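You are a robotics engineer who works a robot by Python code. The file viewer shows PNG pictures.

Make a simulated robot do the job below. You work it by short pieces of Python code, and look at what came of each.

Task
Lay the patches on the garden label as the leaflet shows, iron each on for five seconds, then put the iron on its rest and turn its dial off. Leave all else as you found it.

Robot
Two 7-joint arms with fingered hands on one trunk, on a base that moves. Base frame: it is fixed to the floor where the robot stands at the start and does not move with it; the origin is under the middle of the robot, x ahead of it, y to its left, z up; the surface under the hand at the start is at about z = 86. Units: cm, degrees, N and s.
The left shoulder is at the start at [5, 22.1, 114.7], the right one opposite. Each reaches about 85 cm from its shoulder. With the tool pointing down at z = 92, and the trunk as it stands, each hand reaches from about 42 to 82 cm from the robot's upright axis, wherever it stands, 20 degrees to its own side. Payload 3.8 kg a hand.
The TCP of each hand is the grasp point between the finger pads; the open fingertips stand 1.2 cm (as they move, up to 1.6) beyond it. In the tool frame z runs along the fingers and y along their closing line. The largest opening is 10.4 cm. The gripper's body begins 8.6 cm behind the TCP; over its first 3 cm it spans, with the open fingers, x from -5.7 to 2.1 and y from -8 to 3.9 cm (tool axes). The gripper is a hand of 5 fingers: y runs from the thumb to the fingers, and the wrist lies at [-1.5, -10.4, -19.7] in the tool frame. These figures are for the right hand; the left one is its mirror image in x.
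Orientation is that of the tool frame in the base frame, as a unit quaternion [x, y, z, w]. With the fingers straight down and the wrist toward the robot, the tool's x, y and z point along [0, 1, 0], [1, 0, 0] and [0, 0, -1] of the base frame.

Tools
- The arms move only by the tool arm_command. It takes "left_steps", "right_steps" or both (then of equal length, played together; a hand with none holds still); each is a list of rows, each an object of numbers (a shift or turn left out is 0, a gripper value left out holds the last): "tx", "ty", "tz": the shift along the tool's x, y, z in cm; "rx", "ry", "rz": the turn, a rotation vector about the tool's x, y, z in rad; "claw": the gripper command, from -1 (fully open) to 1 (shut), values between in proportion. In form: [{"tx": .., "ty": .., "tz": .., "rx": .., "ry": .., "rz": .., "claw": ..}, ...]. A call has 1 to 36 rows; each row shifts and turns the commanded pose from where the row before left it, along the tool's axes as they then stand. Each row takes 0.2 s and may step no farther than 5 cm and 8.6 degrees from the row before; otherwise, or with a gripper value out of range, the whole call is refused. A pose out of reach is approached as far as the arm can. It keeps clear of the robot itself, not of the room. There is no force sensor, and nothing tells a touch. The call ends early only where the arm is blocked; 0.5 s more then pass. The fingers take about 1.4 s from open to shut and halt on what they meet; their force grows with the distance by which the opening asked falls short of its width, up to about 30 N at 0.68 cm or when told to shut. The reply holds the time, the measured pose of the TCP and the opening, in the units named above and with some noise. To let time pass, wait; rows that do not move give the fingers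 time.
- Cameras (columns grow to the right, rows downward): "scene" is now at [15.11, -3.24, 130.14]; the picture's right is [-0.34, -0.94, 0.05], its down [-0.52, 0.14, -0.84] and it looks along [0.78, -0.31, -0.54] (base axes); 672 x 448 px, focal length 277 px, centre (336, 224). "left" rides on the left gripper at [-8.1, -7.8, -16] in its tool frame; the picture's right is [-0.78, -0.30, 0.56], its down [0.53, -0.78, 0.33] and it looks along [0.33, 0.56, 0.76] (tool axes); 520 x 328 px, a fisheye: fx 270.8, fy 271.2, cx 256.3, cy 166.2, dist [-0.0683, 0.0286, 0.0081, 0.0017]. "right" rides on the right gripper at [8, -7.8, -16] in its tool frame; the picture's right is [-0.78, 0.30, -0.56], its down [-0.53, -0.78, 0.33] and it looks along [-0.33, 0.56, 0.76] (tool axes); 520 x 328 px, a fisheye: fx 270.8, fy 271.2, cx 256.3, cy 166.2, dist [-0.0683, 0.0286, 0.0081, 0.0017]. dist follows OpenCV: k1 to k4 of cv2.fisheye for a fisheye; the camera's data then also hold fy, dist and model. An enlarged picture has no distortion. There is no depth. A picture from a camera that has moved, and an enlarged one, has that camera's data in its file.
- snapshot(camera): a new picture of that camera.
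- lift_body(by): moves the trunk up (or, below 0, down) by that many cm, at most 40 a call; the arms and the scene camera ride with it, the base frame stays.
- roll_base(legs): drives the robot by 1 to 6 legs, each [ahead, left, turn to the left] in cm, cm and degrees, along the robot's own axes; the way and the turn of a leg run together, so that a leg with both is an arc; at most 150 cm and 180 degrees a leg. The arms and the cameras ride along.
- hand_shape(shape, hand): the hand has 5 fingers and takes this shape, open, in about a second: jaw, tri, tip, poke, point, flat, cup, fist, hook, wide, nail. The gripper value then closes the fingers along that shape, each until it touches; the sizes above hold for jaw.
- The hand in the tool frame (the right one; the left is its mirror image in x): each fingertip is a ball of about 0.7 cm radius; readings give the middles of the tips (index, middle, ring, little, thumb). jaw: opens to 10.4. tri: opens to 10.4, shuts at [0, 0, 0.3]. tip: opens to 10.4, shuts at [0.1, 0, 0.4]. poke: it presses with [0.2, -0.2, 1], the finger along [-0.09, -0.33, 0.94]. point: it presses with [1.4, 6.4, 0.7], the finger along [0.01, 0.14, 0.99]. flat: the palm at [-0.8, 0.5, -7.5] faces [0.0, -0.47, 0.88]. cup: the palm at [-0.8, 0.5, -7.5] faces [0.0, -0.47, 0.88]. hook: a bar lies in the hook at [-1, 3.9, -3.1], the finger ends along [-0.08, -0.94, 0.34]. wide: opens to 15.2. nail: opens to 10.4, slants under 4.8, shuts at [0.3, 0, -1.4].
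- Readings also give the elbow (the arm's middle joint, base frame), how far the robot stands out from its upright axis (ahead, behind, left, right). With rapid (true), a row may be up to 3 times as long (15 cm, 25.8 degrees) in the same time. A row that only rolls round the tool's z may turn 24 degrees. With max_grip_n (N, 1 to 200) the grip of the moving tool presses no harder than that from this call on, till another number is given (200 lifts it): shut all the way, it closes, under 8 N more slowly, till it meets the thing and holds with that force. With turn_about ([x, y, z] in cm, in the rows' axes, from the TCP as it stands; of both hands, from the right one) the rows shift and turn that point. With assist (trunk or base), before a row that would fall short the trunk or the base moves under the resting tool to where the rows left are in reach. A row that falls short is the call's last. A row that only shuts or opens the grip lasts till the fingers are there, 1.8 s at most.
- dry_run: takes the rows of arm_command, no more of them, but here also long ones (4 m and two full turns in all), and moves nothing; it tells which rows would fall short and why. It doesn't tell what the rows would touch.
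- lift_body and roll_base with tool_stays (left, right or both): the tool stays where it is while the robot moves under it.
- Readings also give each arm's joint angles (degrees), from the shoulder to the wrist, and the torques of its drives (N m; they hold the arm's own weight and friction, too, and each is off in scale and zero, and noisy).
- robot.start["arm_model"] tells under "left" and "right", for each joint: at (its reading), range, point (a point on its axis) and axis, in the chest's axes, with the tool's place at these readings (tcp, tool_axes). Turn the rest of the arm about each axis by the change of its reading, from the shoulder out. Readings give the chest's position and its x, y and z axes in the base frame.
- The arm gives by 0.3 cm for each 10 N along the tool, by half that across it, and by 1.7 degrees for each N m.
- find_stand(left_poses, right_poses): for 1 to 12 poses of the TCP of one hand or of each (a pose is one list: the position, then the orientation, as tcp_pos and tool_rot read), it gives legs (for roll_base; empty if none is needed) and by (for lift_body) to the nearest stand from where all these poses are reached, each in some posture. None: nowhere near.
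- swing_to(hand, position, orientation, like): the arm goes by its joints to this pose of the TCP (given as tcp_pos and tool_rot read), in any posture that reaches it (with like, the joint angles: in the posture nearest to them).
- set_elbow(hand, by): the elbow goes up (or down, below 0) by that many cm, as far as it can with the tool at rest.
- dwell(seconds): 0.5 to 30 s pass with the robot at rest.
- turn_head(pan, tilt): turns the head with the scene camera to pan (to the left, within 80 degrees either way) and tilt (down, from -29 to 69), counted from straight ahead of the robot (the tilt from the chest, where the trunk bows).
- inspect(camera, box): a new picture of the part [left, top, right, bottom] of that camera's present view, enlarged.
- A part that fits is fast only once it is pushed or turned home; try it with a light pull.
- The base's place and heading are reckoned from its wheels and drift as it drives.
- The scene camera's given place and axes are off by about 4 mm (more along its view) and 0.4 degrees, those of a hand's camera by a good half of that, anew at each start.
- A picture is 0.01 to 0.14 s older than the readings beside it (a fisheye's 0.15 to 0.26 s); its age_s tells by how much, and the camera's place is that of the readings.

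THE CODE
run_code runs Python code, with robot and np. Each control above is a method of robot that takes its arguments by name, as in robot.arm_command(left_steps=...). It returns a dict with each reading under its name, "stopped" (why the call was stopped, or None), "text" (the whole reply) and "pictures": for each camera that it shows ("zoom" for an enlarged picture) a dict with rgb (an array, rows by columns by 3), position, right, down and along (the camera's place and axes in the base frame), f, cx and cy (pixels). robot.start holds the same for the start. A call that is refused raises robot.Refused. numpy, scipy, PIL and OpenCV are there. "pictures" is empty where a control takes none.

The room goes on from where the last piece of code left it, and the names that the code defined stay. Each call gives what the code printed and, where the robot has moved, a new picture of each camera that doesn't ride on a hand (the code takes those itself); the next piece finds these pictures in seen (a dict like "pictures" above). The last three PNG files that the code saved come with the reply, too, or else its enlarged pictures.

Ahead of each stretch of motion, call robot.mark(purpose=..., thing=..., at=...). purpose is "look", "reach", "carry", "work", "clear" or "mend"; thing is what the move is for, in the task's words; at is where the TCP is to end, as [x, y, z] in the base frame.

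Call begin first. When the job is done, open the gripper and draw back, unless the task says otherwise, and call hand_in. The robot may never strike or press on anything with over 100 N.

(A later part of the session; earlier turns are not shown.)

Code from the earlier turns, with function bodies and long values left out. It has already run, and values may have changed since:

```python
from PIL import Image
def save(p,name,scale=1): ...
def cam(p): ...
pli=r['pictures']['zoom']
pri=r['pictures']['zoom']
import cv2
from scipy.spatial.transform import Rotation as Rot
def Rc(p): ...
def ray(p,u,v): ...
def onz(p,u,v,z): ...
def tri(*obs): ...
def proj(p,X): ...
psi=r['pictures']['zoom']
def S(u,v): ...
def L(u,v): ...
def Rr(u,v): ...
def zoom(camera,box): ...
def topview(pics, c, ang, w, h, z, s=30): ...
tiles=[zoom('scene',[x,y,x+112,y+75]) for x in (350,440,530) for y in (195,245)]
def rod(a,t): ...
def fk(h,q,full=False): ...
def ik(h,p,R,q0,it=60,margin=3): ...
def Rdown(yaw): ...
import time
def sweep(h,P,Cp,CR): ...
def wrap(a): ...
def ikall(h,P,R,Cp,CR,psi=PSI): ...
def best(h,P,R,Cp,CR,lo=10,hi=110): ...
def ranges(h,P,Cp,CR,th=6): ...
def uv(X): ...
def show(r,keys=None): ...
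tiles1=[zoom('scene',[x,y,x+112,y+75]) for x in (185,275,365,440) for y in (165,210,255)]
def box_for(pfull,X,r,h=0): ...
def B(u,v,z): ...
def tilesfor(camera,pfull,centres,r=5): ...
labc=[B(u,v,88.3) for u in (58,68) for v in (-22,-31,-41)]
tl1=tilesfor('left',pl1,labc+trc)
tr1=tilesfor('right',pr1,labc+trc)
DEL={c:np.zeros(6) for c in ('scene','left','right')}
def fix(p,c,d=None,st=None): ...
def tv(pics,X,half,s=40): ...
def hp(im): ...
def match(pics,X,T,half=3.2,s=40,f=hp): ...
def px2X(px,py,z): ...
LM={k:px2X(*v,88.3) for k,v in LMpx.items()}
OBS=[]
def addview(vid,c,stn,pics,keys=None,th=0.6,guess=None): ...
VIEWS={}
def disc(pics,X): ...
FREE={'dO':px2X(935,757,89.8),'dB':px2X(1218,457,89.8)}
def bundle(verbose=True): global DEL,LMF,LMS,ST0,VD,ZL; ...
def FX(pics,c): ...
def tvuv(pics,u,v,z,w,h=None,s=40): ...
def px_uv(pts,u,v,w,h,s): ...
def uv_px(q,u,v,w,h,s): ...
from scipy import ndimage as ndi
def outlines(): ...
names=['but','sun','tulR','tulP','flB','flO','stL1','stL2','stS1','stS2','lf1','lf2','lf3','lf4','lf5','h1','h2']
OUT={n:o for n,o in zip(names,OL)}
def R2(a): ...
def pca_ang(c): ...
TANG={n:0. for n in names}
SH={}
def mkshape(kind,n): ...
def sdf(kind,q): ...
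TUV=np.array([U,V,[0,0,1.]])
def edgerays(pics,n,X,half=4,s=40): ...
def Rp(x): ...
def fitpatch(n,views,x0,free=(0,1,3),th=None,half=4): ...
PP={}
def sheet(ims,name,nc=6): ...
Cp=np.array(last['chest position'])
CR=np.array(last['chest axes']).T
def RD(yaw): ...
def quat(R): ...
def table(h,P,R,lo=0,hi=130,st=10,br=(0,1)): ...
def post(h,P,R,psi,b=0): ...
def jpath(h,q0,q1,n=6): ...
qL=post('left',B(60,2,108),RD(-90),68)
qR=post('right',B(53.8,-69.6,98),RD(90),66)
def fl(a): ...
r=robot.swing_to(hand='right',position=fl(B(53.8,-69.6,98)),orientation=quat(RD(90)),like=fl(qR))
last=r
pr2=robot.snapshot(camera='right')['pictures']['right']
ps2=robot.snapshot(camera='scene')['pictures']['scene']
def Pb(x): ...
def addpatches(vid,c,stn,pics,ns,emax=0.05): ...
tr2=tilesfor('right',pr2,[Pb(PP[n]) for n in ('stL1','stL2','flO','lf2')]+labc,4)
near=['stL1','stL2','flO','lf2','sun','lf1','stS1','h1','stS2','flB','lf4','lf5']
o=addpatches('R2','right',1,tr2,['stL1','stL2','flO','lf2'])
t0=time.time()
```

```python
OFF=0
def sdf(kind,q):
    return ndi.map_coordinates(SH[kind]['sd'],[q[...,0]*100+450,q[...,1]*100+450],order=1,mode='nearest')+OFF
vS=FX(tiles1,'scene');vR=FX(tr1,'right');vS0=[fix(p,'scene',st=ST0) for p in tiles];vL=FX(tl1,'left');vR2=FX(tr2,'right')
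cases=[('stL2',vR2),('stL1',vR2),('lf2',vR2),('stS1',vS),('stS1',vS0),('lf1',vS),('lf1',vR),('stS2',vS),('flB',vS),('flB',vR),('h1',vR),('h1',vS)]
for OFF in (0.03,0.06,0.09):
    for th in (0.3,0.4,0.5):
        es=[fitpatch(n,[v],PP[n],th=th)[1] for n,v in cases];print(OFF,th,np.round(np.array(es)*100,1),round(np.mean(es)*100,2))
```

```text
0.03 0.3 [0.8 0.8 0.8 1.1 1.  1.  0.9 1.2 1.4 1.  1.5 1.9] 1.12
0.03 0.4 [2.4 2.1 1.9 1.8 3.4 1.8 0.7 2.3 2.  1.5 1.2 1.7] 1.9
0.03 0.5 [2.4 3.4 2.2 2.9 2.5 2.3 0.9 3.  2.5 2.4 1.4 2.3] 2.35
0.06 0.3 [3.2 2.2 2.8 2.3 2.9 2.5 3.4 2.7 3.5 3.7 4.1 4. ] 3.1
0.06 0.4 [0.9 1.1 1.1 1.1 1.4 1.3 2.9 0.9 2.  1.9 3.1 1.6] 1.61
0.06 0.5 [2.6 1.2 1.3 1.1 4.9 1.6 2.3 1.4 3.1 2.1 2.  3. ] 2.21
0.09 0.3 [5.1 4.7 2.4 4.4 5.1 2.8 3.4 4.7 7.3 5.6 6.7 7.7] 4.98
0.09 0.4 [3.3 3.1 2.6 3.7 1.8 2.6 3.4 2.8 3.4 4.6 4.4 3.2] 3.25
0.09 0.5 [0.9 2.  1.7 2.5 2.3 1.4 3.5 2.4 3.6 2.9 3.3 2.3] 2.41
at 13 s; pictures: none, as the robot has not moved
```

```python
OFF=0.035;TH=0.32
OBS[:]=[o for o in OBS if not o[3].startswith('p')]
addpatches('S1','scene',1,tiles1,near,.03);addpatches('S0','scene',0,tiles,near,.03);addpatches('R1','right',1,tr1,near[2:],.03);addpatches('L1','left',1,tl1,['h1','stS2','lf4','lf5'],.03);addpatches('R2','right',1,tr2,['stL1','stL2','flO','lf2'],.03)
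bundle()
def FV(pics,vid):
    c,stn,_=VIEWS[vid];return [fix(p,c,DEL[c]+VD[vid],ST0 if stn==0 else None) for p in pics]
def refresh():
    global TG
    vS=FV(tiles1,'S1');vR=FV(tr1,'R1');vS0=FV(tiles,'S0');vL=FV(tl1,'L1')
    for n in PP:
        vs=[vS,vS0]+([] if n in('stL1','stL2','lf3') else [vR])+([vL] if n in ('tulP','lf4','lf5','stS2','h1','h2') else [])
        x,e,ims=fitpatch(n,vs,PP[n],free=(0,1,2,3));PP[n]=x;print(n,x[:4],round(e,3))
    # targets: carry the outlines' centres over through the S1 camera
    TG={}
    for n in names:
        X=onz(vS[0],*proj(S1OLD,B(*OUT[n][0],88.21))[0],ZL);TG[n]=np.r_[uv(X)[:2],TANG[n]]
    print({n:TG[n].round(2).tolist() for n in TG})
S1OLD=fix(tiles1[0],'scene',np.array([0.14,0.13,0.03,-0.2,-0.09,0.04]))
refresh()
# ---- motion helpers: the commanded pose is tracked
CMD={'right':[B(53.8,-69.6,98),RD(90)],'left':[B(60,2,108),RD(-90)]}
CLAW={'right':-1.,'left':-1.}
def rows_for(h,poses,start=None):
    p,R=start or CMD[h];rows=[]
    for P,Rn,c in poses:
        t=R.T@(P-p);w=Rot.from_matrix(R.T@Rn).as_rotvec()
        row=dict(tx=float(t[0]),ty=float(t[1]),tz=float(t[2]),rx=float(w[0]),ry=float(w[1]),rz=float(w[2]))
        if c is not None: row['claw']=float(np.clip(c,-1,1))
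        rows.append(row);p,R=P,Rn
    return rows
def run(h,poses,**kw):
    global last
    for i in range(0,len(poses),36):
        ch=poses[i:i+36];r=robot.arm_command(**{h+'_steps':rows_for(h,ch)},**kw);last=r
        CMD[h]=[ch[-1][0].copy(),ch[-1][1].copy()]
        for c in ch:
            if c[2] is not None: CLAW[h]=c[2]
        if r['stopped']: print('STOPPED',r['stopped']);print(r['text']);raise RuntimeError('stopped')
    return r
def state(h='right',r=None):
    r=r or last;P=np.array(r[h+'_tcp_pos']);R=Rot.from_quat(r[h+'_tool_rot']).as_matrix()
    print(h,'t',r['clock'],'tcp',uv(P),'err',uv(P-CMD[h][0]),'rot err',np.degrees(Rot.from_matrix(R@CMD[h][1].T).as_rotvec())@TUV.T,'gap',r[h+'_finger_gap'],'tips',r[h+'_fingertips'][0],r[h+'_fingertips'][4],'q',np.round(r[h+'_joint angles']).astype(int).tolist())
def claw(g): return 1-2*g/10.4
x=PP['stL1'];robot.mark(purpose='reach',thing='long stem patch',at=fl(B(x[0],x[1],89.5)))
P0=CMD['right'][0];P1=B(x[0]-0.2,x[1],92.8);n=6
r=run('right',[(P0+(P1-P0)*(i+1)/n,RD(90),-1+(claw(2.4)+1)*min(1,(i+1)/4)) for i in range(n)]);state()
pr3=robot.snapshot(camera='right')['pictures']['right'];ps3=robot.snapshot(camera='scene')['pictures']['scene']
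za=zoom('right',box_for(pr3,P1+[0,0,-2],3.5,4));save(za,'z1.png',2)
zb=zoom('scene',box_for(ps3,P1+[0,0,-3],3.5,6));save(zb,'z2.png',2)
```

```text
S1 flO skip 0.046
S1 sun skip 0.037
S0 flO skip 0.064
S0 sun skip 0.044
R1 flO skip 0.038
R1 sun skip 0.035
code16:67: RuntimeWarning: invalid value encountered in sqrt
  cov=np.linalg.pinv(s.jac.T@s.jac);sd=np.sqrt(np.diag(cov))
scene [ 0.03  0.04  0.05 -0.09  0.03  0.07]
left [-0.03 -0.03  0.08  0.09 -0.01  0.12]
right [ 0.08 -0.2  -0.01  0.08  0.08  0.13]
st0 [ 0.05 -0.07 -0.06] label z 88.11 +- 0.21 xy sd [0.14 0.16] rms 0.010868265354415332
dO [ 53.66 -52.52  89.7 ]
dB [ 66.05 -64.34  89.7 ]
pstL2 [ 53.42 -66.    89.65]
pflO [ 53.63 -52.58  89.64]
plf2 [ 56.07 -58.59  88.83]
psun [ 59.66 -57.54  89.65]
plf1 [ 59.57 -52.59  89.64]
pstS1 [ 60.16 -61.72  89.68]
ph1 [ 66.4  -52.22  89.67]
pstS2 [ 72.24 -58.1   89.68]
pflB [ 66.05 -64.33  89.67]
plf5 [ 76.62 -57.87  88.92]
pstL1 [ 53.83 -69.71  89.65]
plf4 [ 75.64 -52.31  88.88]
scale 1.0003007813440727 shift [-0.07  0.   -0.19]
S1 [-0.01  0.03 -0.03 -0.04 -0.01  0.04]
S0 [ 0.03 -0.    0.06 -0.03  0.03  0.02]
L1 [-0.02 -0.02  0.06  0.08 -0.01  0.1 ]
R1 [ 0.04  0.03 -0.01 -0.02  0.03  0.07]
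R2 [ 0.01 -0.2  -0.    0.08  0.04  0.04]
stL1 [ 53.81 -69.66  89.68  -0.28] 0.012
stL2 [ 53.39 -65.93  89.7  -31.64] 0.013
stS1 [ 60.17 -61.73  89.67 -30.94] 0.011
stS2 [ 72.28 -58.13  89.65 -17.22] 0.015
lf1 [ 59.58 -52.59  89.63   0.08] 0.01
lf3 [ 60.45 -70.15  89.69  -2.33] 0.008
lf2 [ 56.08 -58.59  88.83 -82.38] 0.01
lf4 [ 75.65 -52.33  88.87  66.78] 0.015
lf5 [ 76.62 -57.88  88.91 -86.38] 0.021
tulR [ 66.46 -69.76  89.72 180.77] 0.032
tulP [ 79.39 -65.32  89.72 159.33] 0.026
flB [ 66.05 -64.34  89.67  -0.22] 0.013
flO [ 53.68 -52.54  89.64  -0.57] 0.049
sun [ 59.79 -57.58  89.66  -0.13] 0.037
but [ 73.04 -69.52  89.73   4.83] 0.014
h1 [ 66.42 -52.23  89.65  -0.29] 0.021
h2 [ 72.69 -63.79  89.7   -0.14] 0.025
{'but': [70.13, -27.84, 20.0], 'sun': [70.02, -41.44, 0.0], 'tulR': [66.25, -21.85, 0.0], 'tulP': [66.2, -34.63, 0.0], 'flB': [64.57, -28.24, 0.0], 'flO': [64.52, -41.01, 0.0], 'stL1': [61.09, -21.84, 0.0], 'stL2': [61.04, -34.61, 0.0], 'stS1': [60.16, -28.22, 0.0], 'stS2': [60.11, -40.99, 0.0], 'lf1': [60.51, -19.74, 42.0], 'lf2': [60.49, -23.93, -42.0], 'lf3': [60.46, -32.51, 42.0], 'lf4': [60.44, -36.7, -42.0], 'lf5': [60.42, -43.09, -42.0], 'h1': [55.9, -20.42, 0.0], 'h2': [55.81, -42.37, 0.0]}
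right t 14.5 tcp [ 53.76 -69.67  92.85] err [ 0.15 -0.    0.05] rot err [ 0.11  0.01 -0.17] gap 2.81 tips [0.15, 2.01, -1.3] [0.24, -2.43, -1.52] q [12, 73, 5, 99, 111, -95, -77]
at 14 s; pictures: scene, z1.png, z2.png
```

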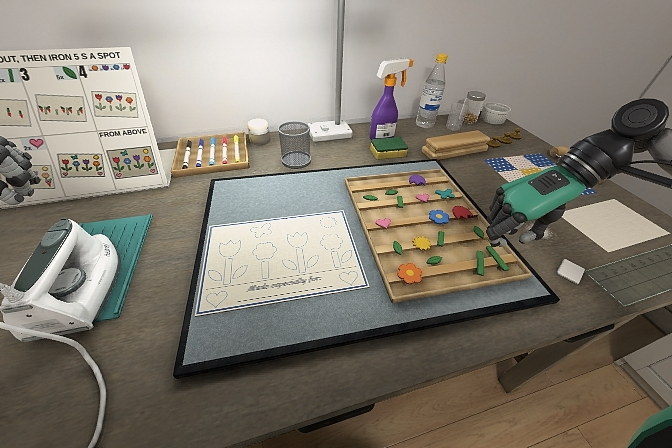

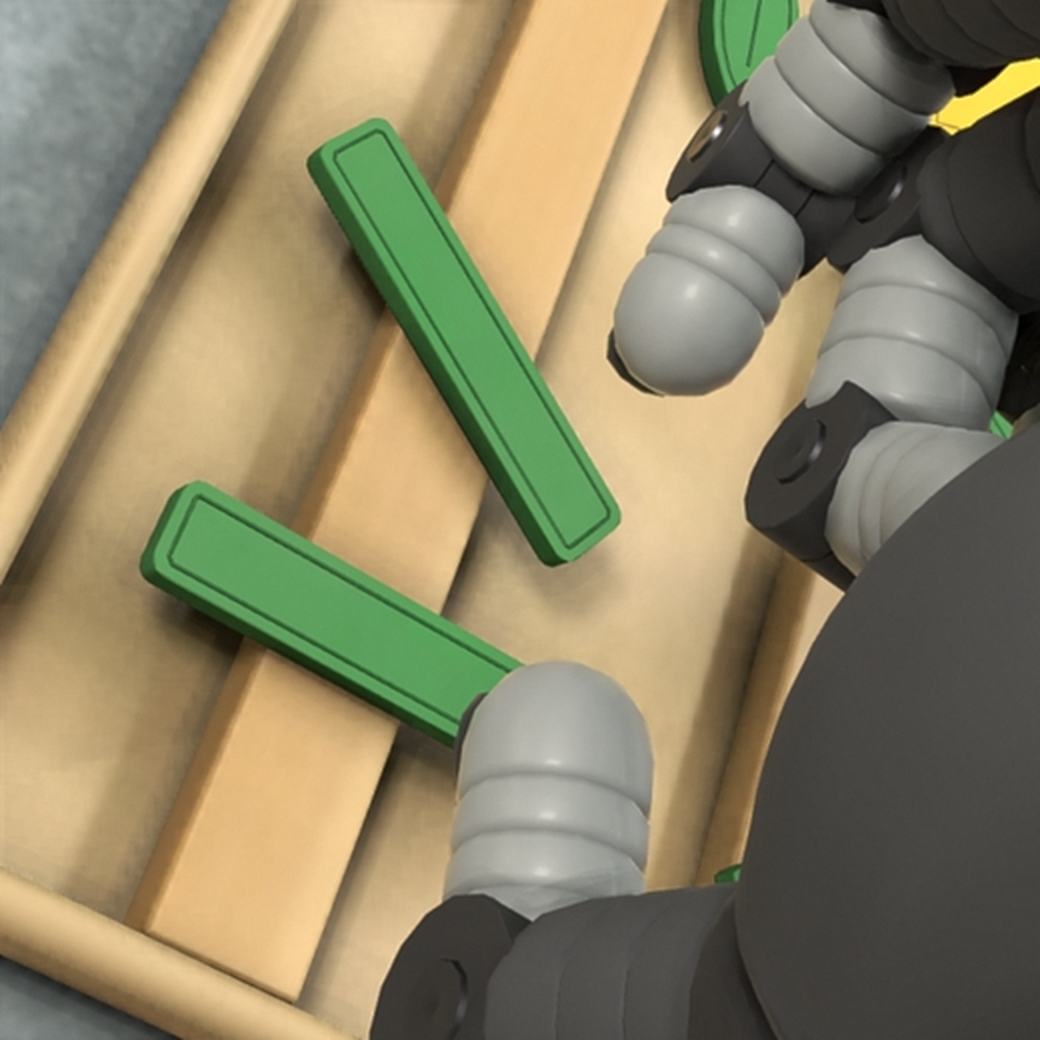

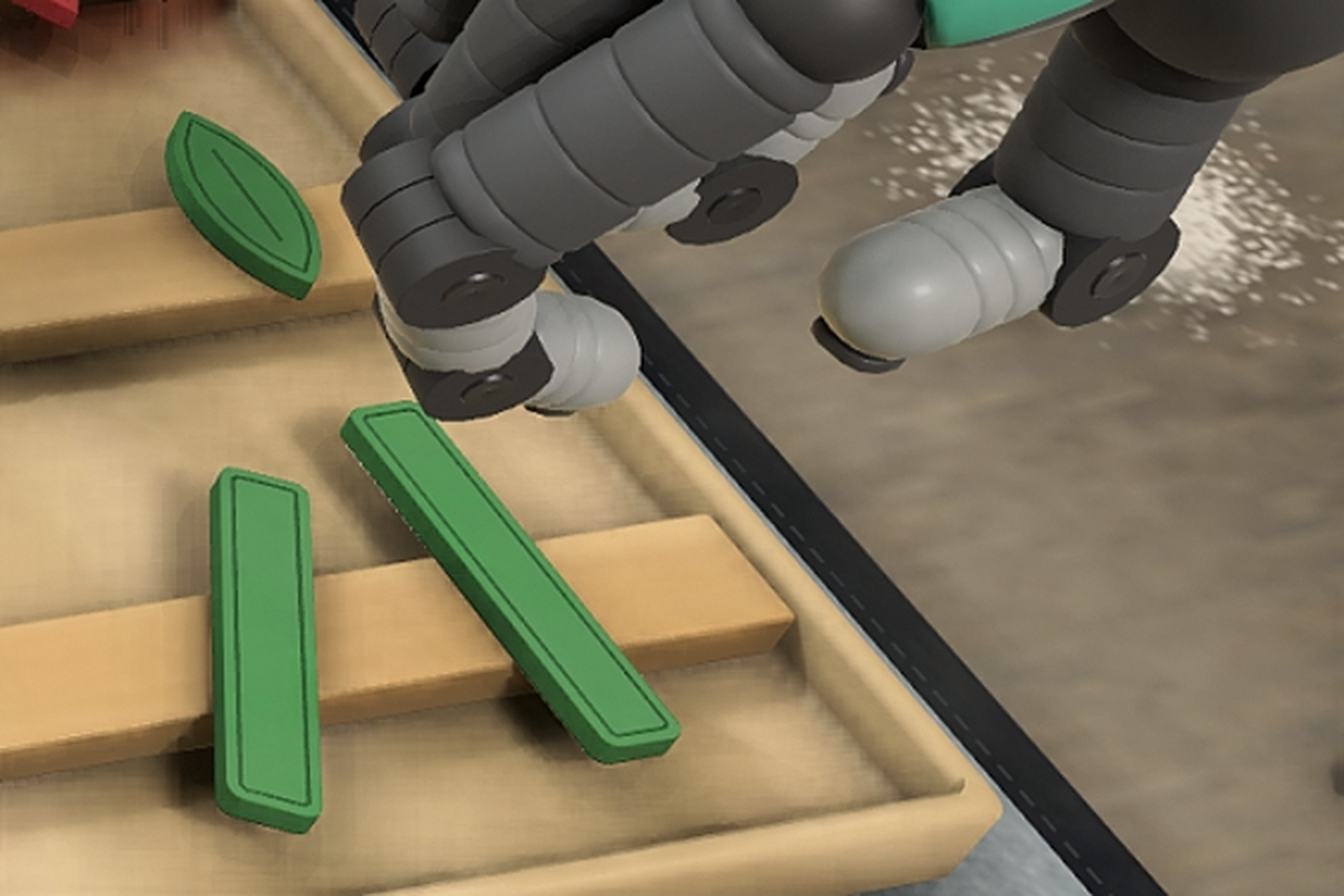

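```python
r=robot.snapshot(camera='right');pr3=r['pictures']['right'];print(r.keys());ps3=robot.snapshot(camera='scene')['pictures']['scene']
za=zoom('right',box_for(pr3,P1+[0,0,0.5],3.3,2));save(za,'z1.png',2)
zb=zoom('scene',box_for(ps3,P1+[0,0,0],3.5,3));save(zb,'z2.png',2)
r=robot.dry_run(right_steps=[dict(tz=0.01)]);print(r['text']);print(r.keys())
```

```text
dict_keys(['stopped', 'text', 'taken', 'pictures'])
every row is in reach
right fingertips at the last pose, as now bent (base frame): [[38.2, -77.3, 94.2], [38.7, -79.7, 97.5], [40.2, -80.6, 98.3], [41.3, -80.8, 99.0], [37.3, -81.6, 94.3]]
dict_keys(['stopped', 'text', 'every row is in reach', 'right fingertips at the last pose, as now bent (base frame)', 'pictures'])
at 14 s; pictures: scene, z1.png, z2.png
```

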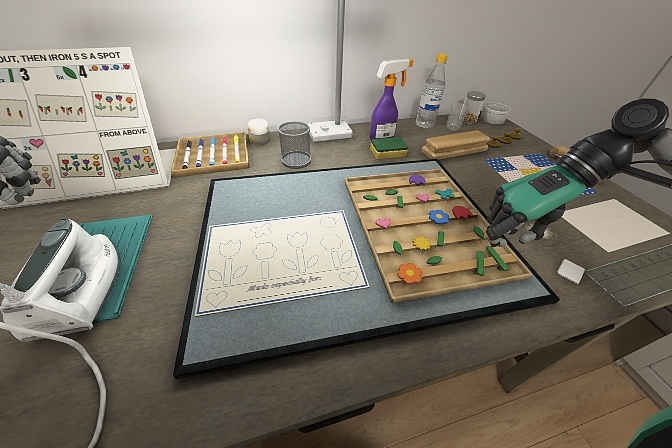

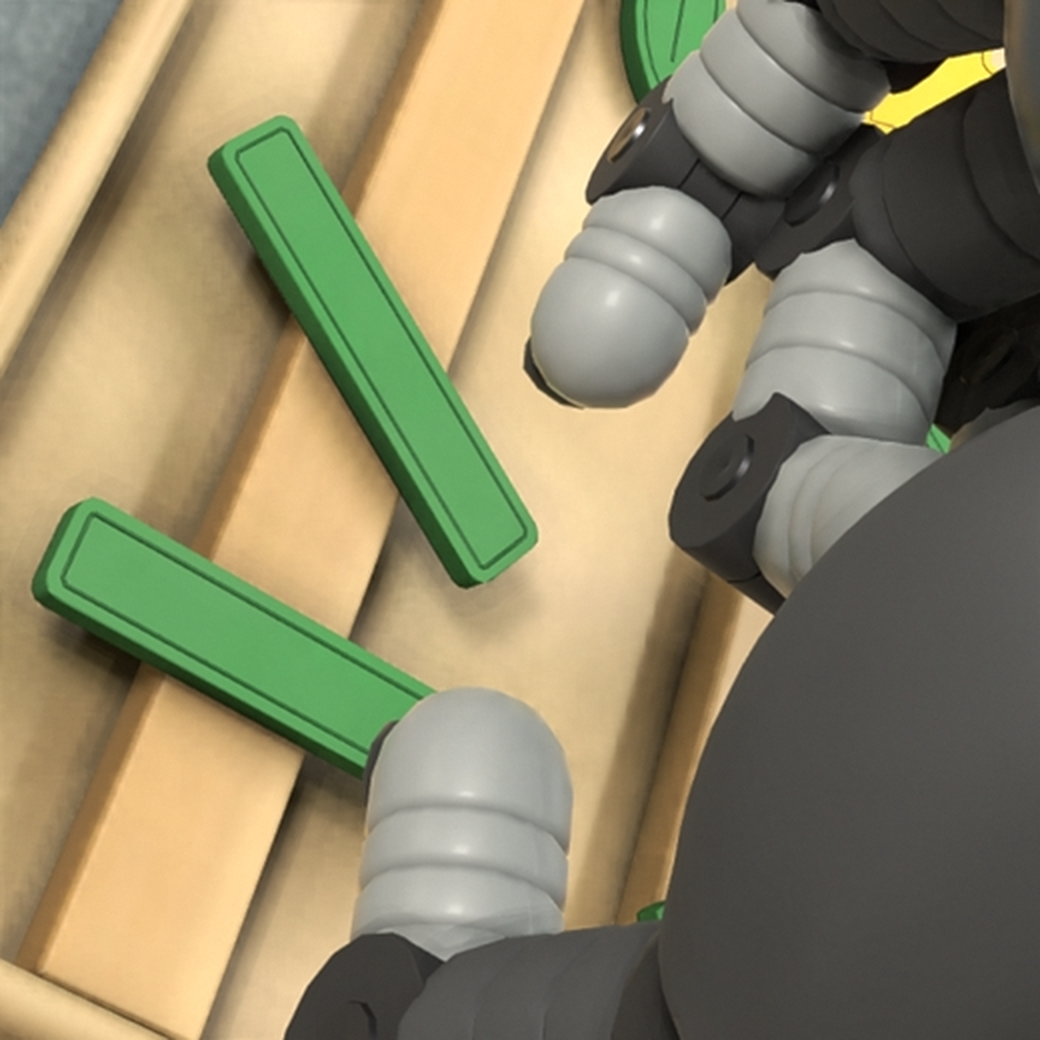

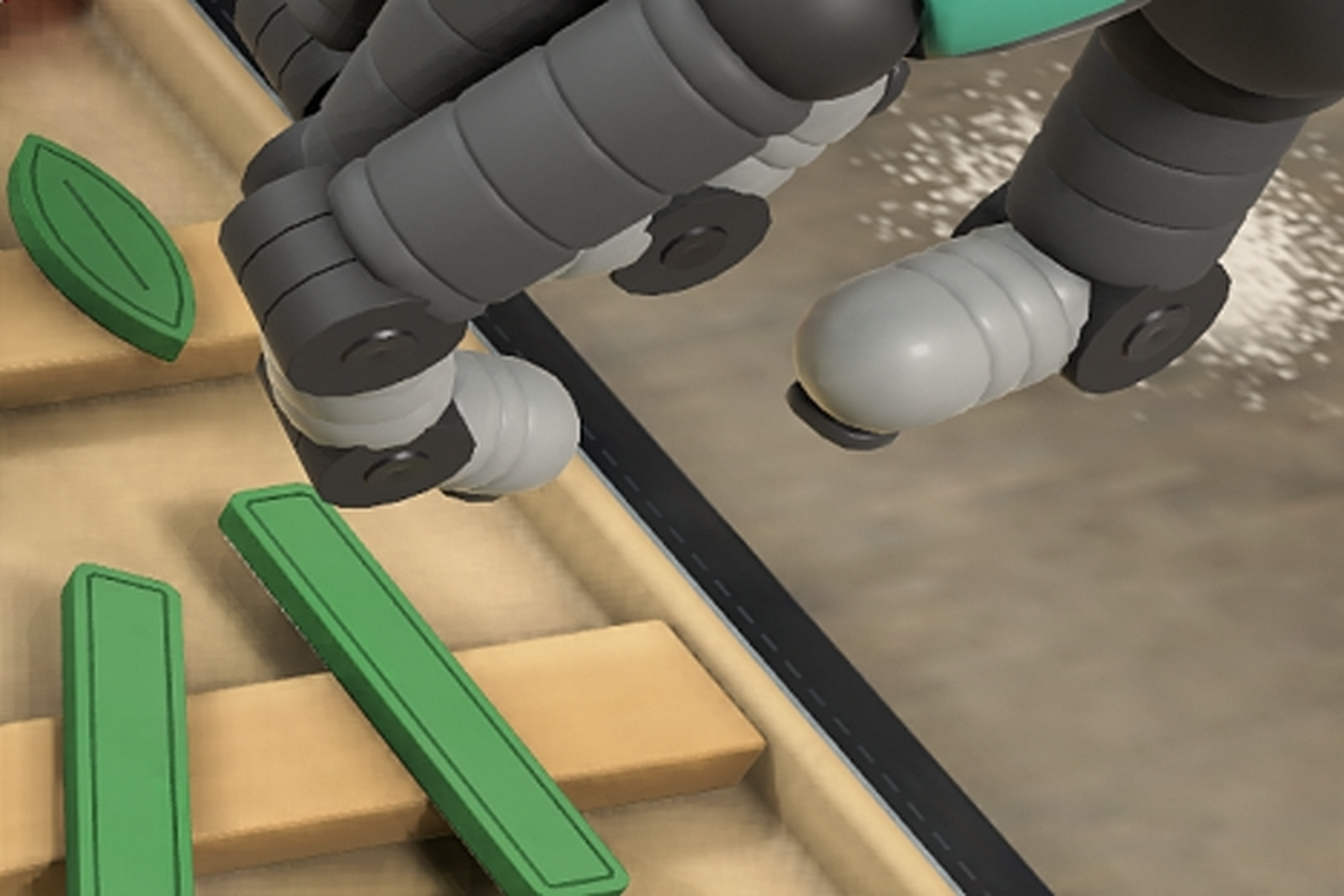

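```python
a=fix(za,'right');b=fix(zb,'scene')
Pt=np.array(last['right_tcp_pos']);Rt=Rot.from_quat(last['right_tool_rot']).as_matrix()
for nm,pa_,pb_ in [('index ball',(610,330),(512,425)),('thumb ball',(471,790),(877,352)),('DIP cap',(632,130),(398,467)),('IP cap',(352,1030),(1160,328)),('mid DIP cap',(727,466),(692,247)),('thumb nail',(380,750),(850,442)),('index nail',(540,380),(480,499))]:
    X,e=tri((a,pa_[0]/2,pa_[1]/2),(b,pb_[0]/2,pb_[1]/2));print(nm,uv(X),'tool',Rt.T@(X-Pt),e)
    if 'ball' in nm:
        o,d=ray(a,pa_[0]/2,pa_[1]/2);print('  radius',np.linalg.norm(X-o)*(78 if 'index' in nm else 102)/2/a['f'])
print('ridge corner',uv(tri((a,200/2,1040/2),(b,660/2,622/2))[0]),uv(tri((a,38/2,972/2),(b,766/2,743/2))[0]))
p=fix(pr2,'right');q=fix(ps2,'scene')
print('rim corners',uv(tri((p,299/2,499/2),(q,1062/2,548/2))[0]),uv(tri((p,481/2,164/2),(q,783/2,594/2))[0]))
```

```text
index ball [ 53.24 -67.74  94.8 ] tool [ 0.52  1.93 -1.95] [0.06 0.06]
  radius 0.6756252140784996
thumb ball [ 53.35 -71.92  94.84] tool [ 0.41 -2.25 -1.99] [0.11 0.11]
  radius 0.8019652480656604
DIP cap [ 52.72 -66.    95.09] tool [ 1.05  3.67 -2.23] [0.09 0.09]
IP cap [ 52.59 -74.04  95.6 ] tool [ 1.16 -4.37 -2.76] [0.09 0.09]
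mid DIP cap [ 53.75 -69.26  96.41] tool [ 0.01  0.41 -3.56] [0.1 0.1]
thumb nail [ 52.89 -71.7   94.07] tool [ 0.86 -2.04 -1.22] [0.11 0.11]
index nail [ 53.25 -67.91  93.74] tool [ 0.51  1.75 -0.89] [0.02 0.02]
ridge corner [ 54.4  -73.23  89.29] [ 52.7  -73.29  89.25]
rim corners [ 49.67 -73.67  89.28] [ 50.19 -48.15  88.73]
at 14 s; pictures: none, as the robot has not moved
```

```python
def drawtips(p,r,h,idx=(0,4),sc=2,rad=(0.68,0.8)):
    im=cv2.resize(np.asarray(p['rgb']).astype(np.uint8),None,fx=sc,fy=sc,interpolation=cv2.INTER_CUBIC)
    Pt=np.array(r[h+'_tcp_pos']);Rt=Rot.from_quat(r[h+'_tool_rot']).as_matrix()
    for i,rr in zip(idx,rad):
        X=Pt+Rt@np.array(r[h+'_fingertips'][i]);d=X-p['position'];d/=np.linalg.norm(d);e1=np.cross(d,[0,0,1]);e1/=np.linalg.norm(e1);e2=np.cross(d,e1)
        t=np.linspace(0,2*np.pi,60);q=proj(p,X+rr*(np.cos(t)[:,None]*e1+np.sin(t)[:,None]*e2))*sc
        cv2.polylines(im,[np.round(q).astype(np.int32)],True,(255,0,0),1)
    return im
Image.fromarray(drawtips(fix(za,'right'),last,'right')).save('z1.png')
Image.fromarray(drawtips(fix(zb,'scene'),last,'right')).save('z2.png')
r1=dict(right_tcp_pos=[44.38,-66.21,111.44],right_tool_rot=[0.778,0.629,-0.001,0.0],right_fingertips=[[0.64,5.8,0.32],[-1.12,5.93,0.42],[-2.84,5.79,0.0],[-4.28,5.7,-1.87],[0.02,-5.95,0.28]])
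ims=[drawtips(fix(p,'right'),r1,'right',sc=1) for p in tr1]
print(len(ims));sheet([ims[i] for i in (7,8,13,14) if i<len(ims)],'z3.png',2)
print(Rt.T@(za['position']-Pt), Rt.T@Rc(za))
```

```text
15
[  8.2   -7.68 -15.84] [[-0.78 -0.54 -0.33]
 [ 0.3  -0.78  0.56]
 [-0.56  0.33  0.76]]
at 14 s; pictures: z1.png, z2.png, z3.png
```

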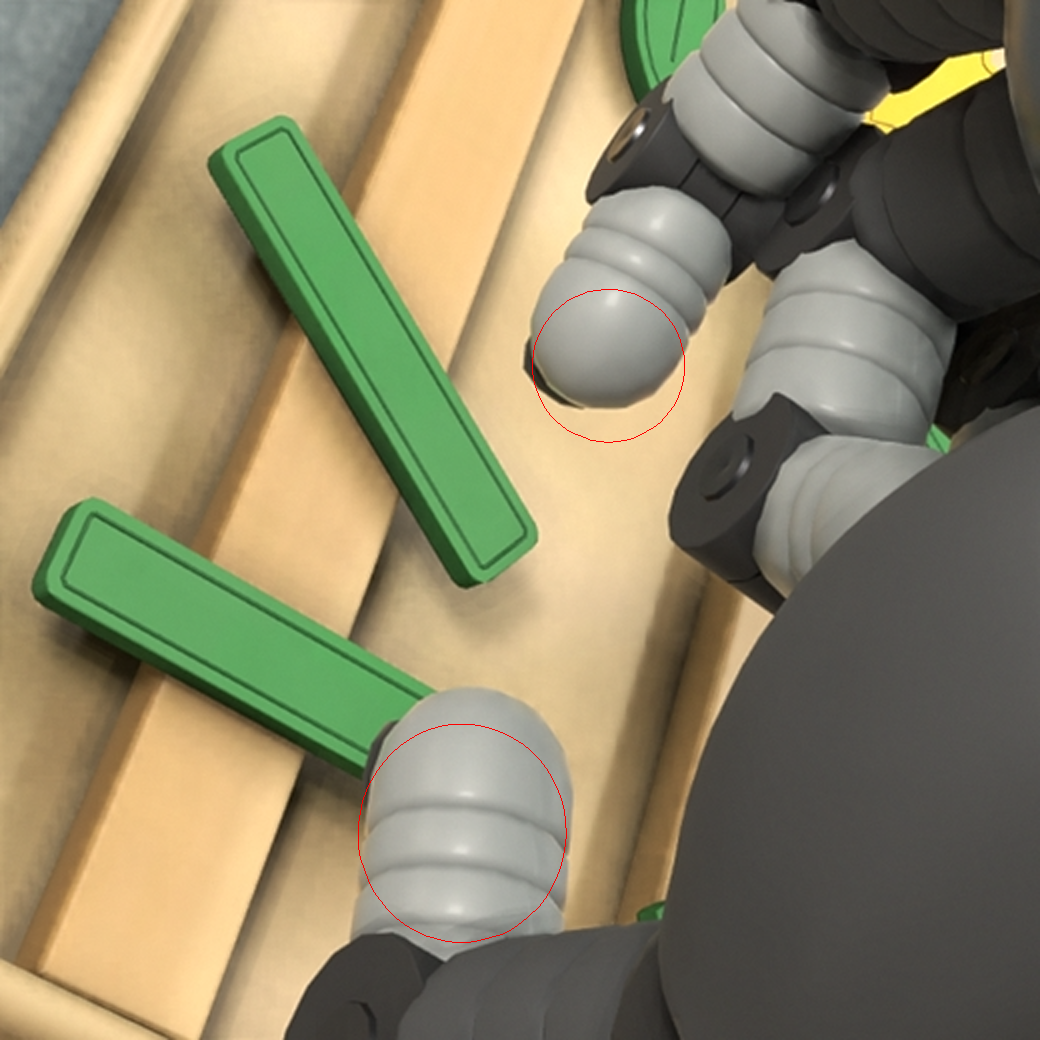

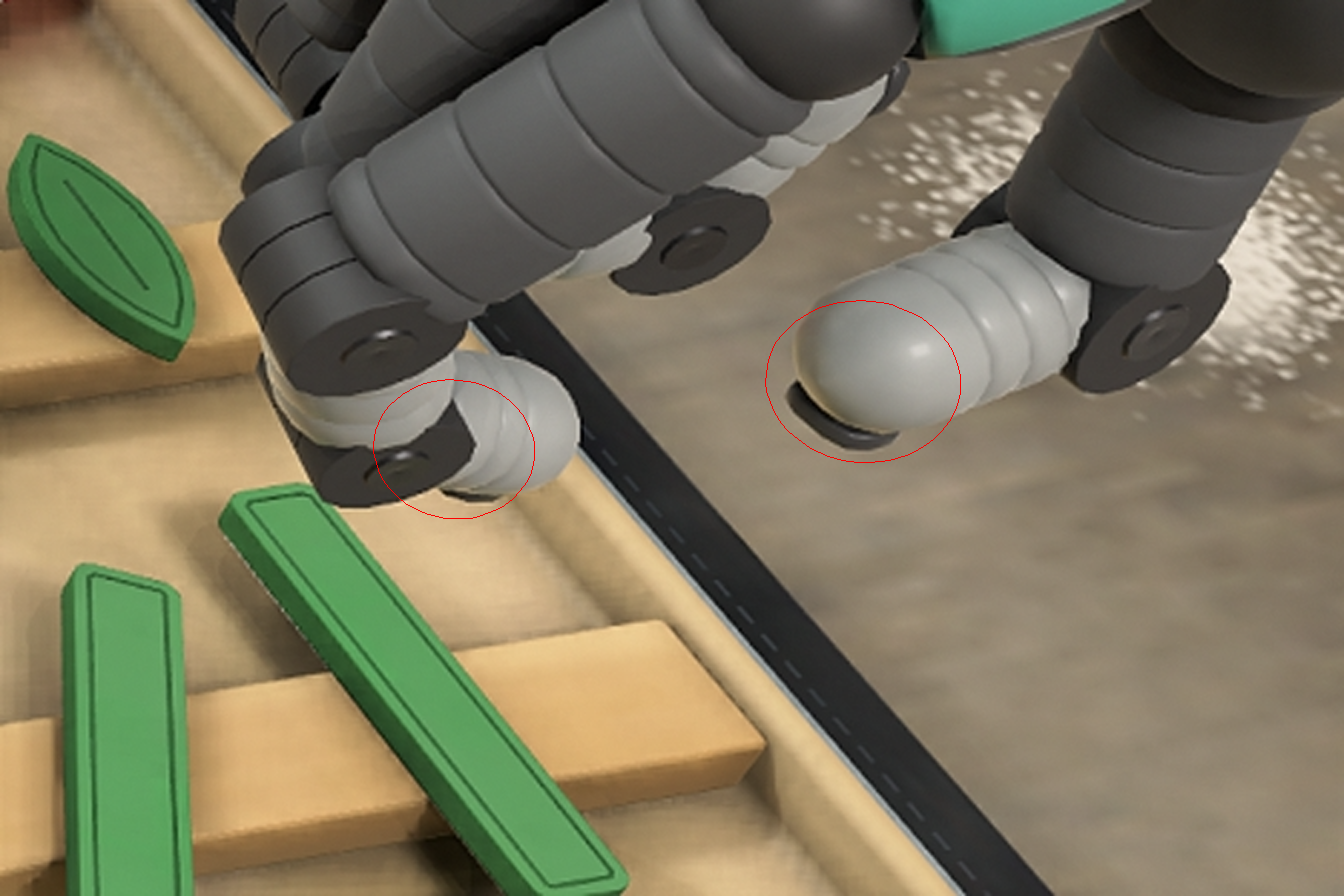

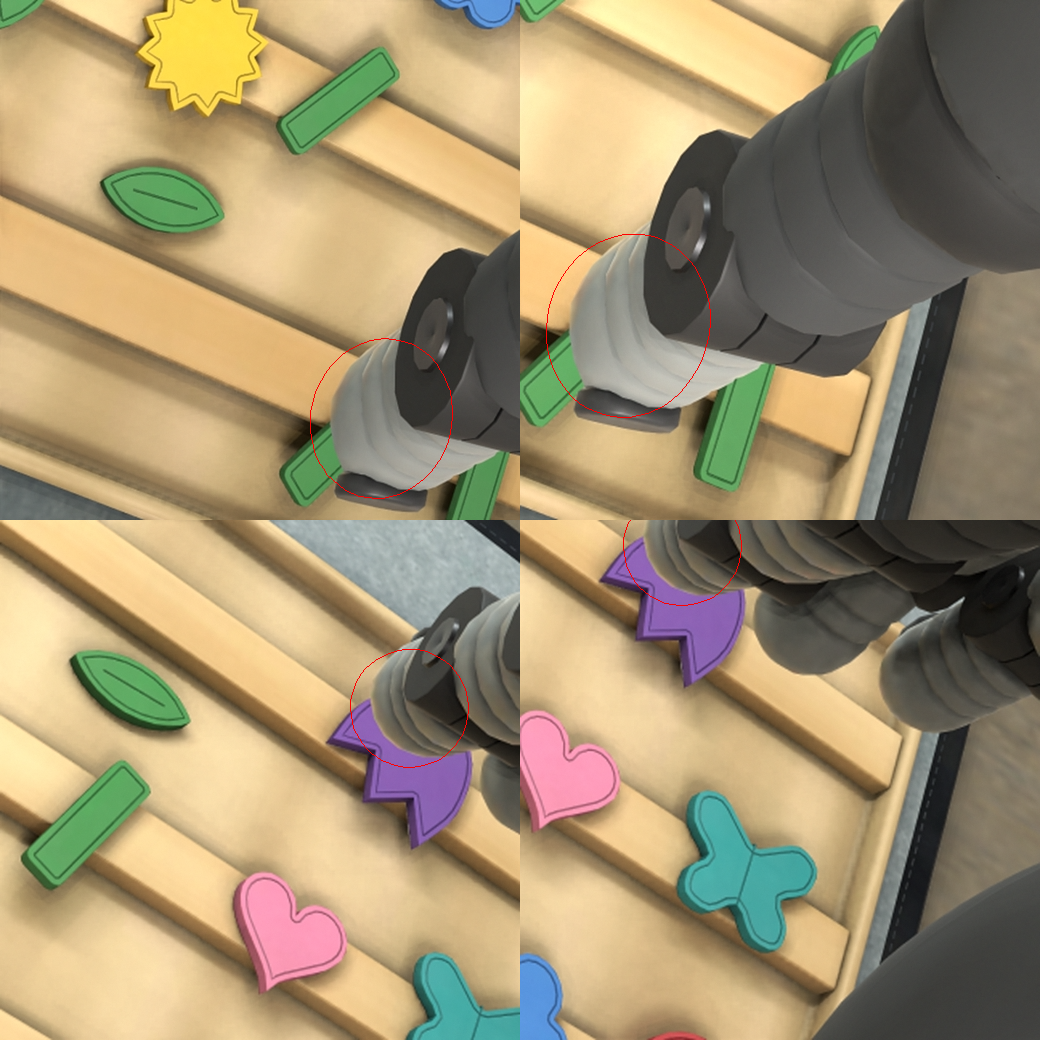

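```python
from scipy.spatial.transform import Slerp
def lerp(h,P1,R1,n,c1=None,cfrac=1.0,start=None,ease=False):
    P0,R0=start or CMD[h];sl=Slerp([0,1],Rot.from_matrix([R0,R1]));out=[]
    for i in range(1,n+1):
        t=i/n
        if ease:t=t*t*(3-2*t)
        out.append((P0+(P1-P0)*t,sl(t).as_matrix(),None if c1 is None else CLAW[h]+(c1-CLAW[h])*min(1,i/n/cfrac)))
    return out
GP=np.array([0.3,-0.1,0])
def tcp_for(u,v,z,yaw): R=RD(yaw);return B(u,v,z)-R@GP,R
x=PP['stL2'];yaw=90+x[3];P,R=tcp_for(x[0],x[1],88.8,yaw)
robot.mark(purpose='reach',thing='long stem patch',at=fl(P))
ps_=lerp('right',P+[0,0,2],R,5,claw(1.8))+[(P+[0,0,1],R,None),(P+[0,0,.3],R,None),(P,R,None)]
print(robot.dry_run(right_steps=rows_for('right',ps_))['text'])
r=run('right',ps_);state();print(r['right_joint torques'])
def looks(X,rr=3.2,sv=True):
    pr_=robot.snapshot(camera='right')['pictures']['right'];ps_=robot.snapshot(camera='scene')['pictures']['scene']
    za=zoom('right',box_for(pr_,X,rr,1.5));zb=zoom('scene',box_for(ps_,X,rr,1.5))
    if sv: save(za,'z1.png',2);save(zb,'z2.png',2)
    return za,zb
za,zb=looks(Pb(x))
```

```text
every row is in reach
right fingertips at the last pose, as now bent (base frame): [[40.1, -74.1, 90.2], [39.2, -76.5, 93.5], [40.1, -78.0, 94.3], [40.9, -78.8, 95.0], [37.0, -77.3, 90.3]]
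right t 16.6 tcp [ 53.6  -65.98  88.76] err [-0.09  0.02 -0.04] rot err [-0.11  0.02  0.21] gap 1.83 tips [0.32, 1.6, -1.25] [0.2, -1.66, -1.54] q [-11, 62, 25, 116, 94, -78, -46]
[8.18, 13.2, 7.53, 2.69, 0.38, 0.37, 0.03]
at 17 s; pictures: scene, z1.png, z2.png
```

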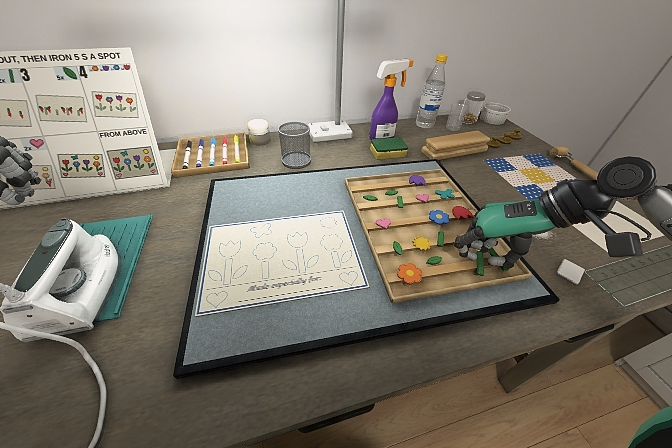

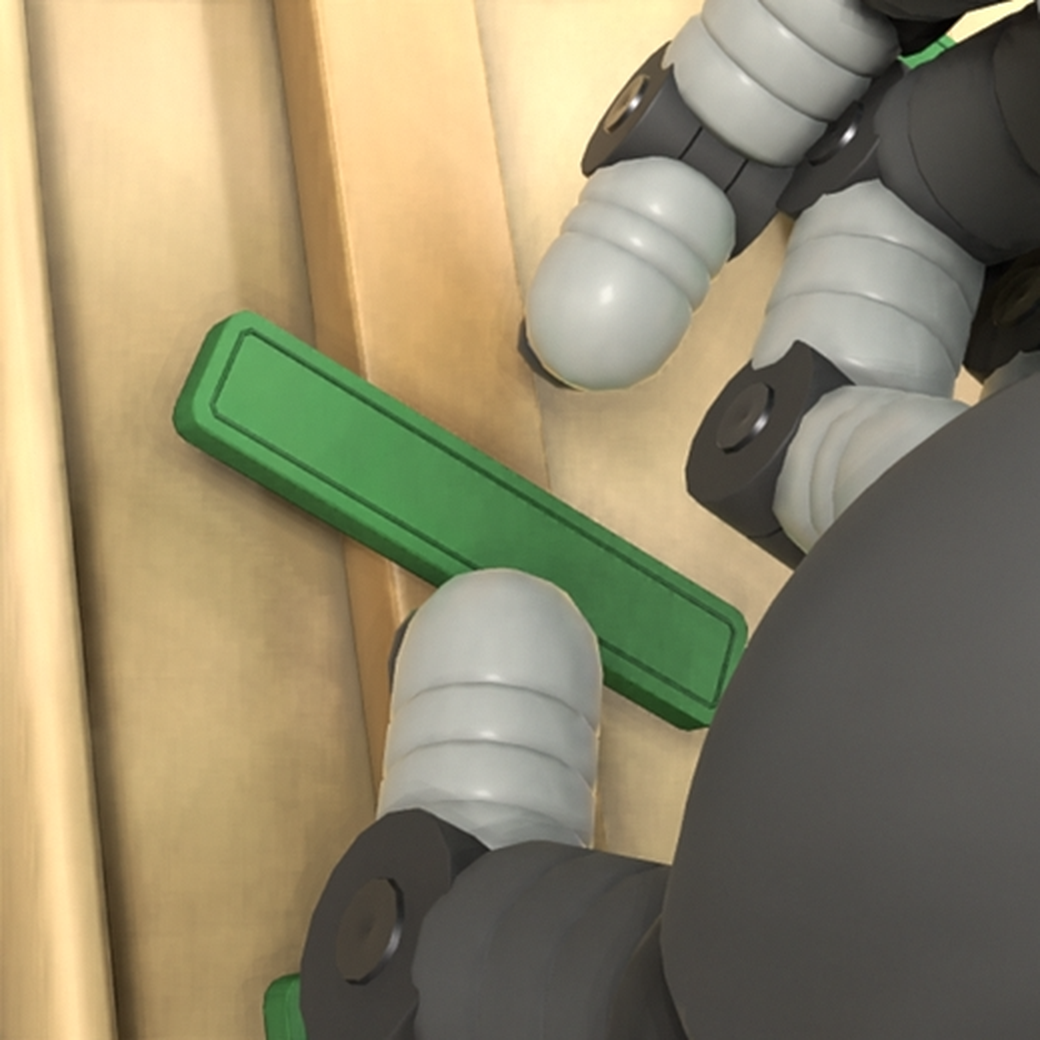

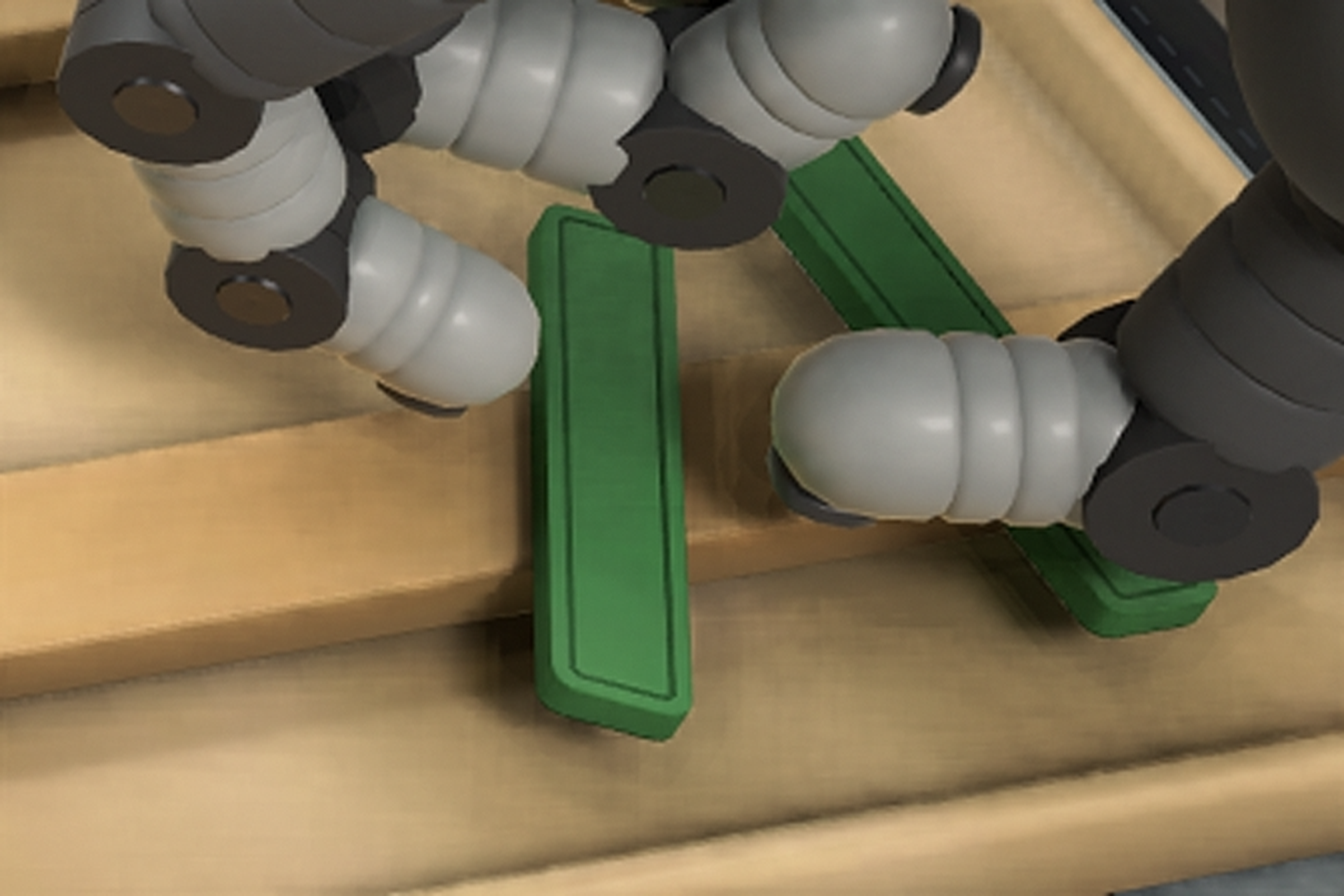

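```python
a=fix(za,'right');b=fix(zb,'scene');Pt,Rt=CMD['right']
for nm,pa_,pb_ in [('index ball',(608,309),(466,331)),('thumb ball',(499,670),(865,422)),('DIP cap',(627,100),(253,300)),('IP cap',(370,930),(1203,515)),('stem c1',(249,327),(573,671)),('stem c2',(212,412),(675,697)),('stem c3',(737,627),(561,220)),('index nail',(538,366),(445,412)),('thumb nail',(393,660),(835,520))]:
    X,e=tri((a,pa_[0]/2,pa_[1]/2),(b,pb_[0]/2,pb_[1]/2));print(nm,uv(X),'tool',Rt.T@(X-Pt),e)
print(fitpatch('stL2',[[a],[b]],PP['stL2'],free=(0,1,2,3))[:2])
print(Rt.T@(za['position']-Pt))
```

```text
index ball [ 54.19 -64.59  90.76] tool [ 0.32  1.46 -1.96] [0.04 0.04]
thumb ball [ 52.62 -67.35  90.76] tool [ 0.21 -1.71 -1.96] [0.07 0.07]
DIP cap [ 54.67 -62.8   90.95] tool [ 0.85  3.24 -2.15] [0.07 0.07]
IP cap [ 50.84 -68.94  91.41] tool [ 0.89 -4.   -2.61] [0.06 0.06]
stem c1 [ 51.49 -64.4   89.6 ] tool [ 2.71  0.21 -0.8 ] [0.05 0.05]
stem c2 [ 51.08 -65.08  89.62] tool [ 2.71 -0.58 -0.82] [0.06 0.06]
stem c3 [ 55.98 -67.15  89.55] tool [-2.55  0.22 -0.75] [0.05 0.05]
index nail [ 54.15 -64.81  89.69] tool [ 0.24  1.26 -0.89] [0.02 0.02]
thumb nail [ 52.18 -67.13  90.03] tool [ 0.7  -1.75 -1.23] [0.09 0.09]
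(array([ 53.56, -66.15,  89.52, -31.57,   0.  ,   0.  ]), np.float64(0.011290074756156274))
[  7.97  -7.82 -15.99]
at 17 s; pictures: none, as the robot has not moved
```

```python
def tcp_cam(p,h='right'):
    off=np.array([7.99,-7.81,-15.99]) if h=='right' else np.array([-8.05,-7.81,-15.99])
    return p['position']-CMD[h][1]@off
boxT=box_for(robot.snapshot(camera='right')['pictures']['right'],Pb(x),3.2,1.5)
def tipshift(p,ref,cs):
    out=[]
    for c in cs:
        T=np.asarray(ref['rgb'])[c[1]-32:c[1]+32,c[0]-32:c[0]+32].astype(np.uint8);I=np.asarray(p['rgb'])[c[1]-60:c[1]+60,c[0]-60:c[0]+60].astype(np.uint8)
        m=cv2.matchTemplate(I,T,cv2.TM_CCOEFF_NORMED);j,i=np.unravel_index(m.argmax(),m.shape);out.append((int(i-28),int(j-28)))
    return out
P,R=CMD['right'];zs=[]
for z in (88.35,88.15):
    r=run('right',[(np.r_[P[:2],z],R,None)]);state();print(r['right_joint torques'])
    p=zoom('right',boxT);print(uv(tcp_cam(p)),tipshift(p,za,[(315,130),(250,350)]));zs.append(p)
    if tcp_cam(p)[2]-z>0.07: break
za2,zb2=looks(Pb(x))
```

```text
right t 17.1 tcp [ 53.62 -66.01  88.33] err [-0.08 -0.01 -0.02] rot err [0.02 0.11 0.21] gap 1.83 tips [0.32, 1.6, -1.25] [0.2, -1.66, -1.54] q [-12, 62, 25, 116, 93, -78, -46]
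[8.32, 13.6, 7.37, 2.9, 0.39, 0.39, 0.01]
[ 53.58 -65.94  88.21] [(0, 0), (0, 0)]
right t 17.7 tcp [ 53.76 -66.05  88.13] err [ 0.06 -0.04 -0.02] rot err [0.02 0.11 0.21] gap 1.83 tips [0.32, 1.6, -1.25] [0.2, -1.66, -1.54] q [-11, 62, 24, 115, 93, -77, -47]
[8.41, 14.59, 7.57, 2.68, 0.43, 0.32, 0.05]
[ 53.69 -65.87  87.98] [(0, 0), (0, 0)]
at 18 s; pictures: scene, z1.png, z2.png
```

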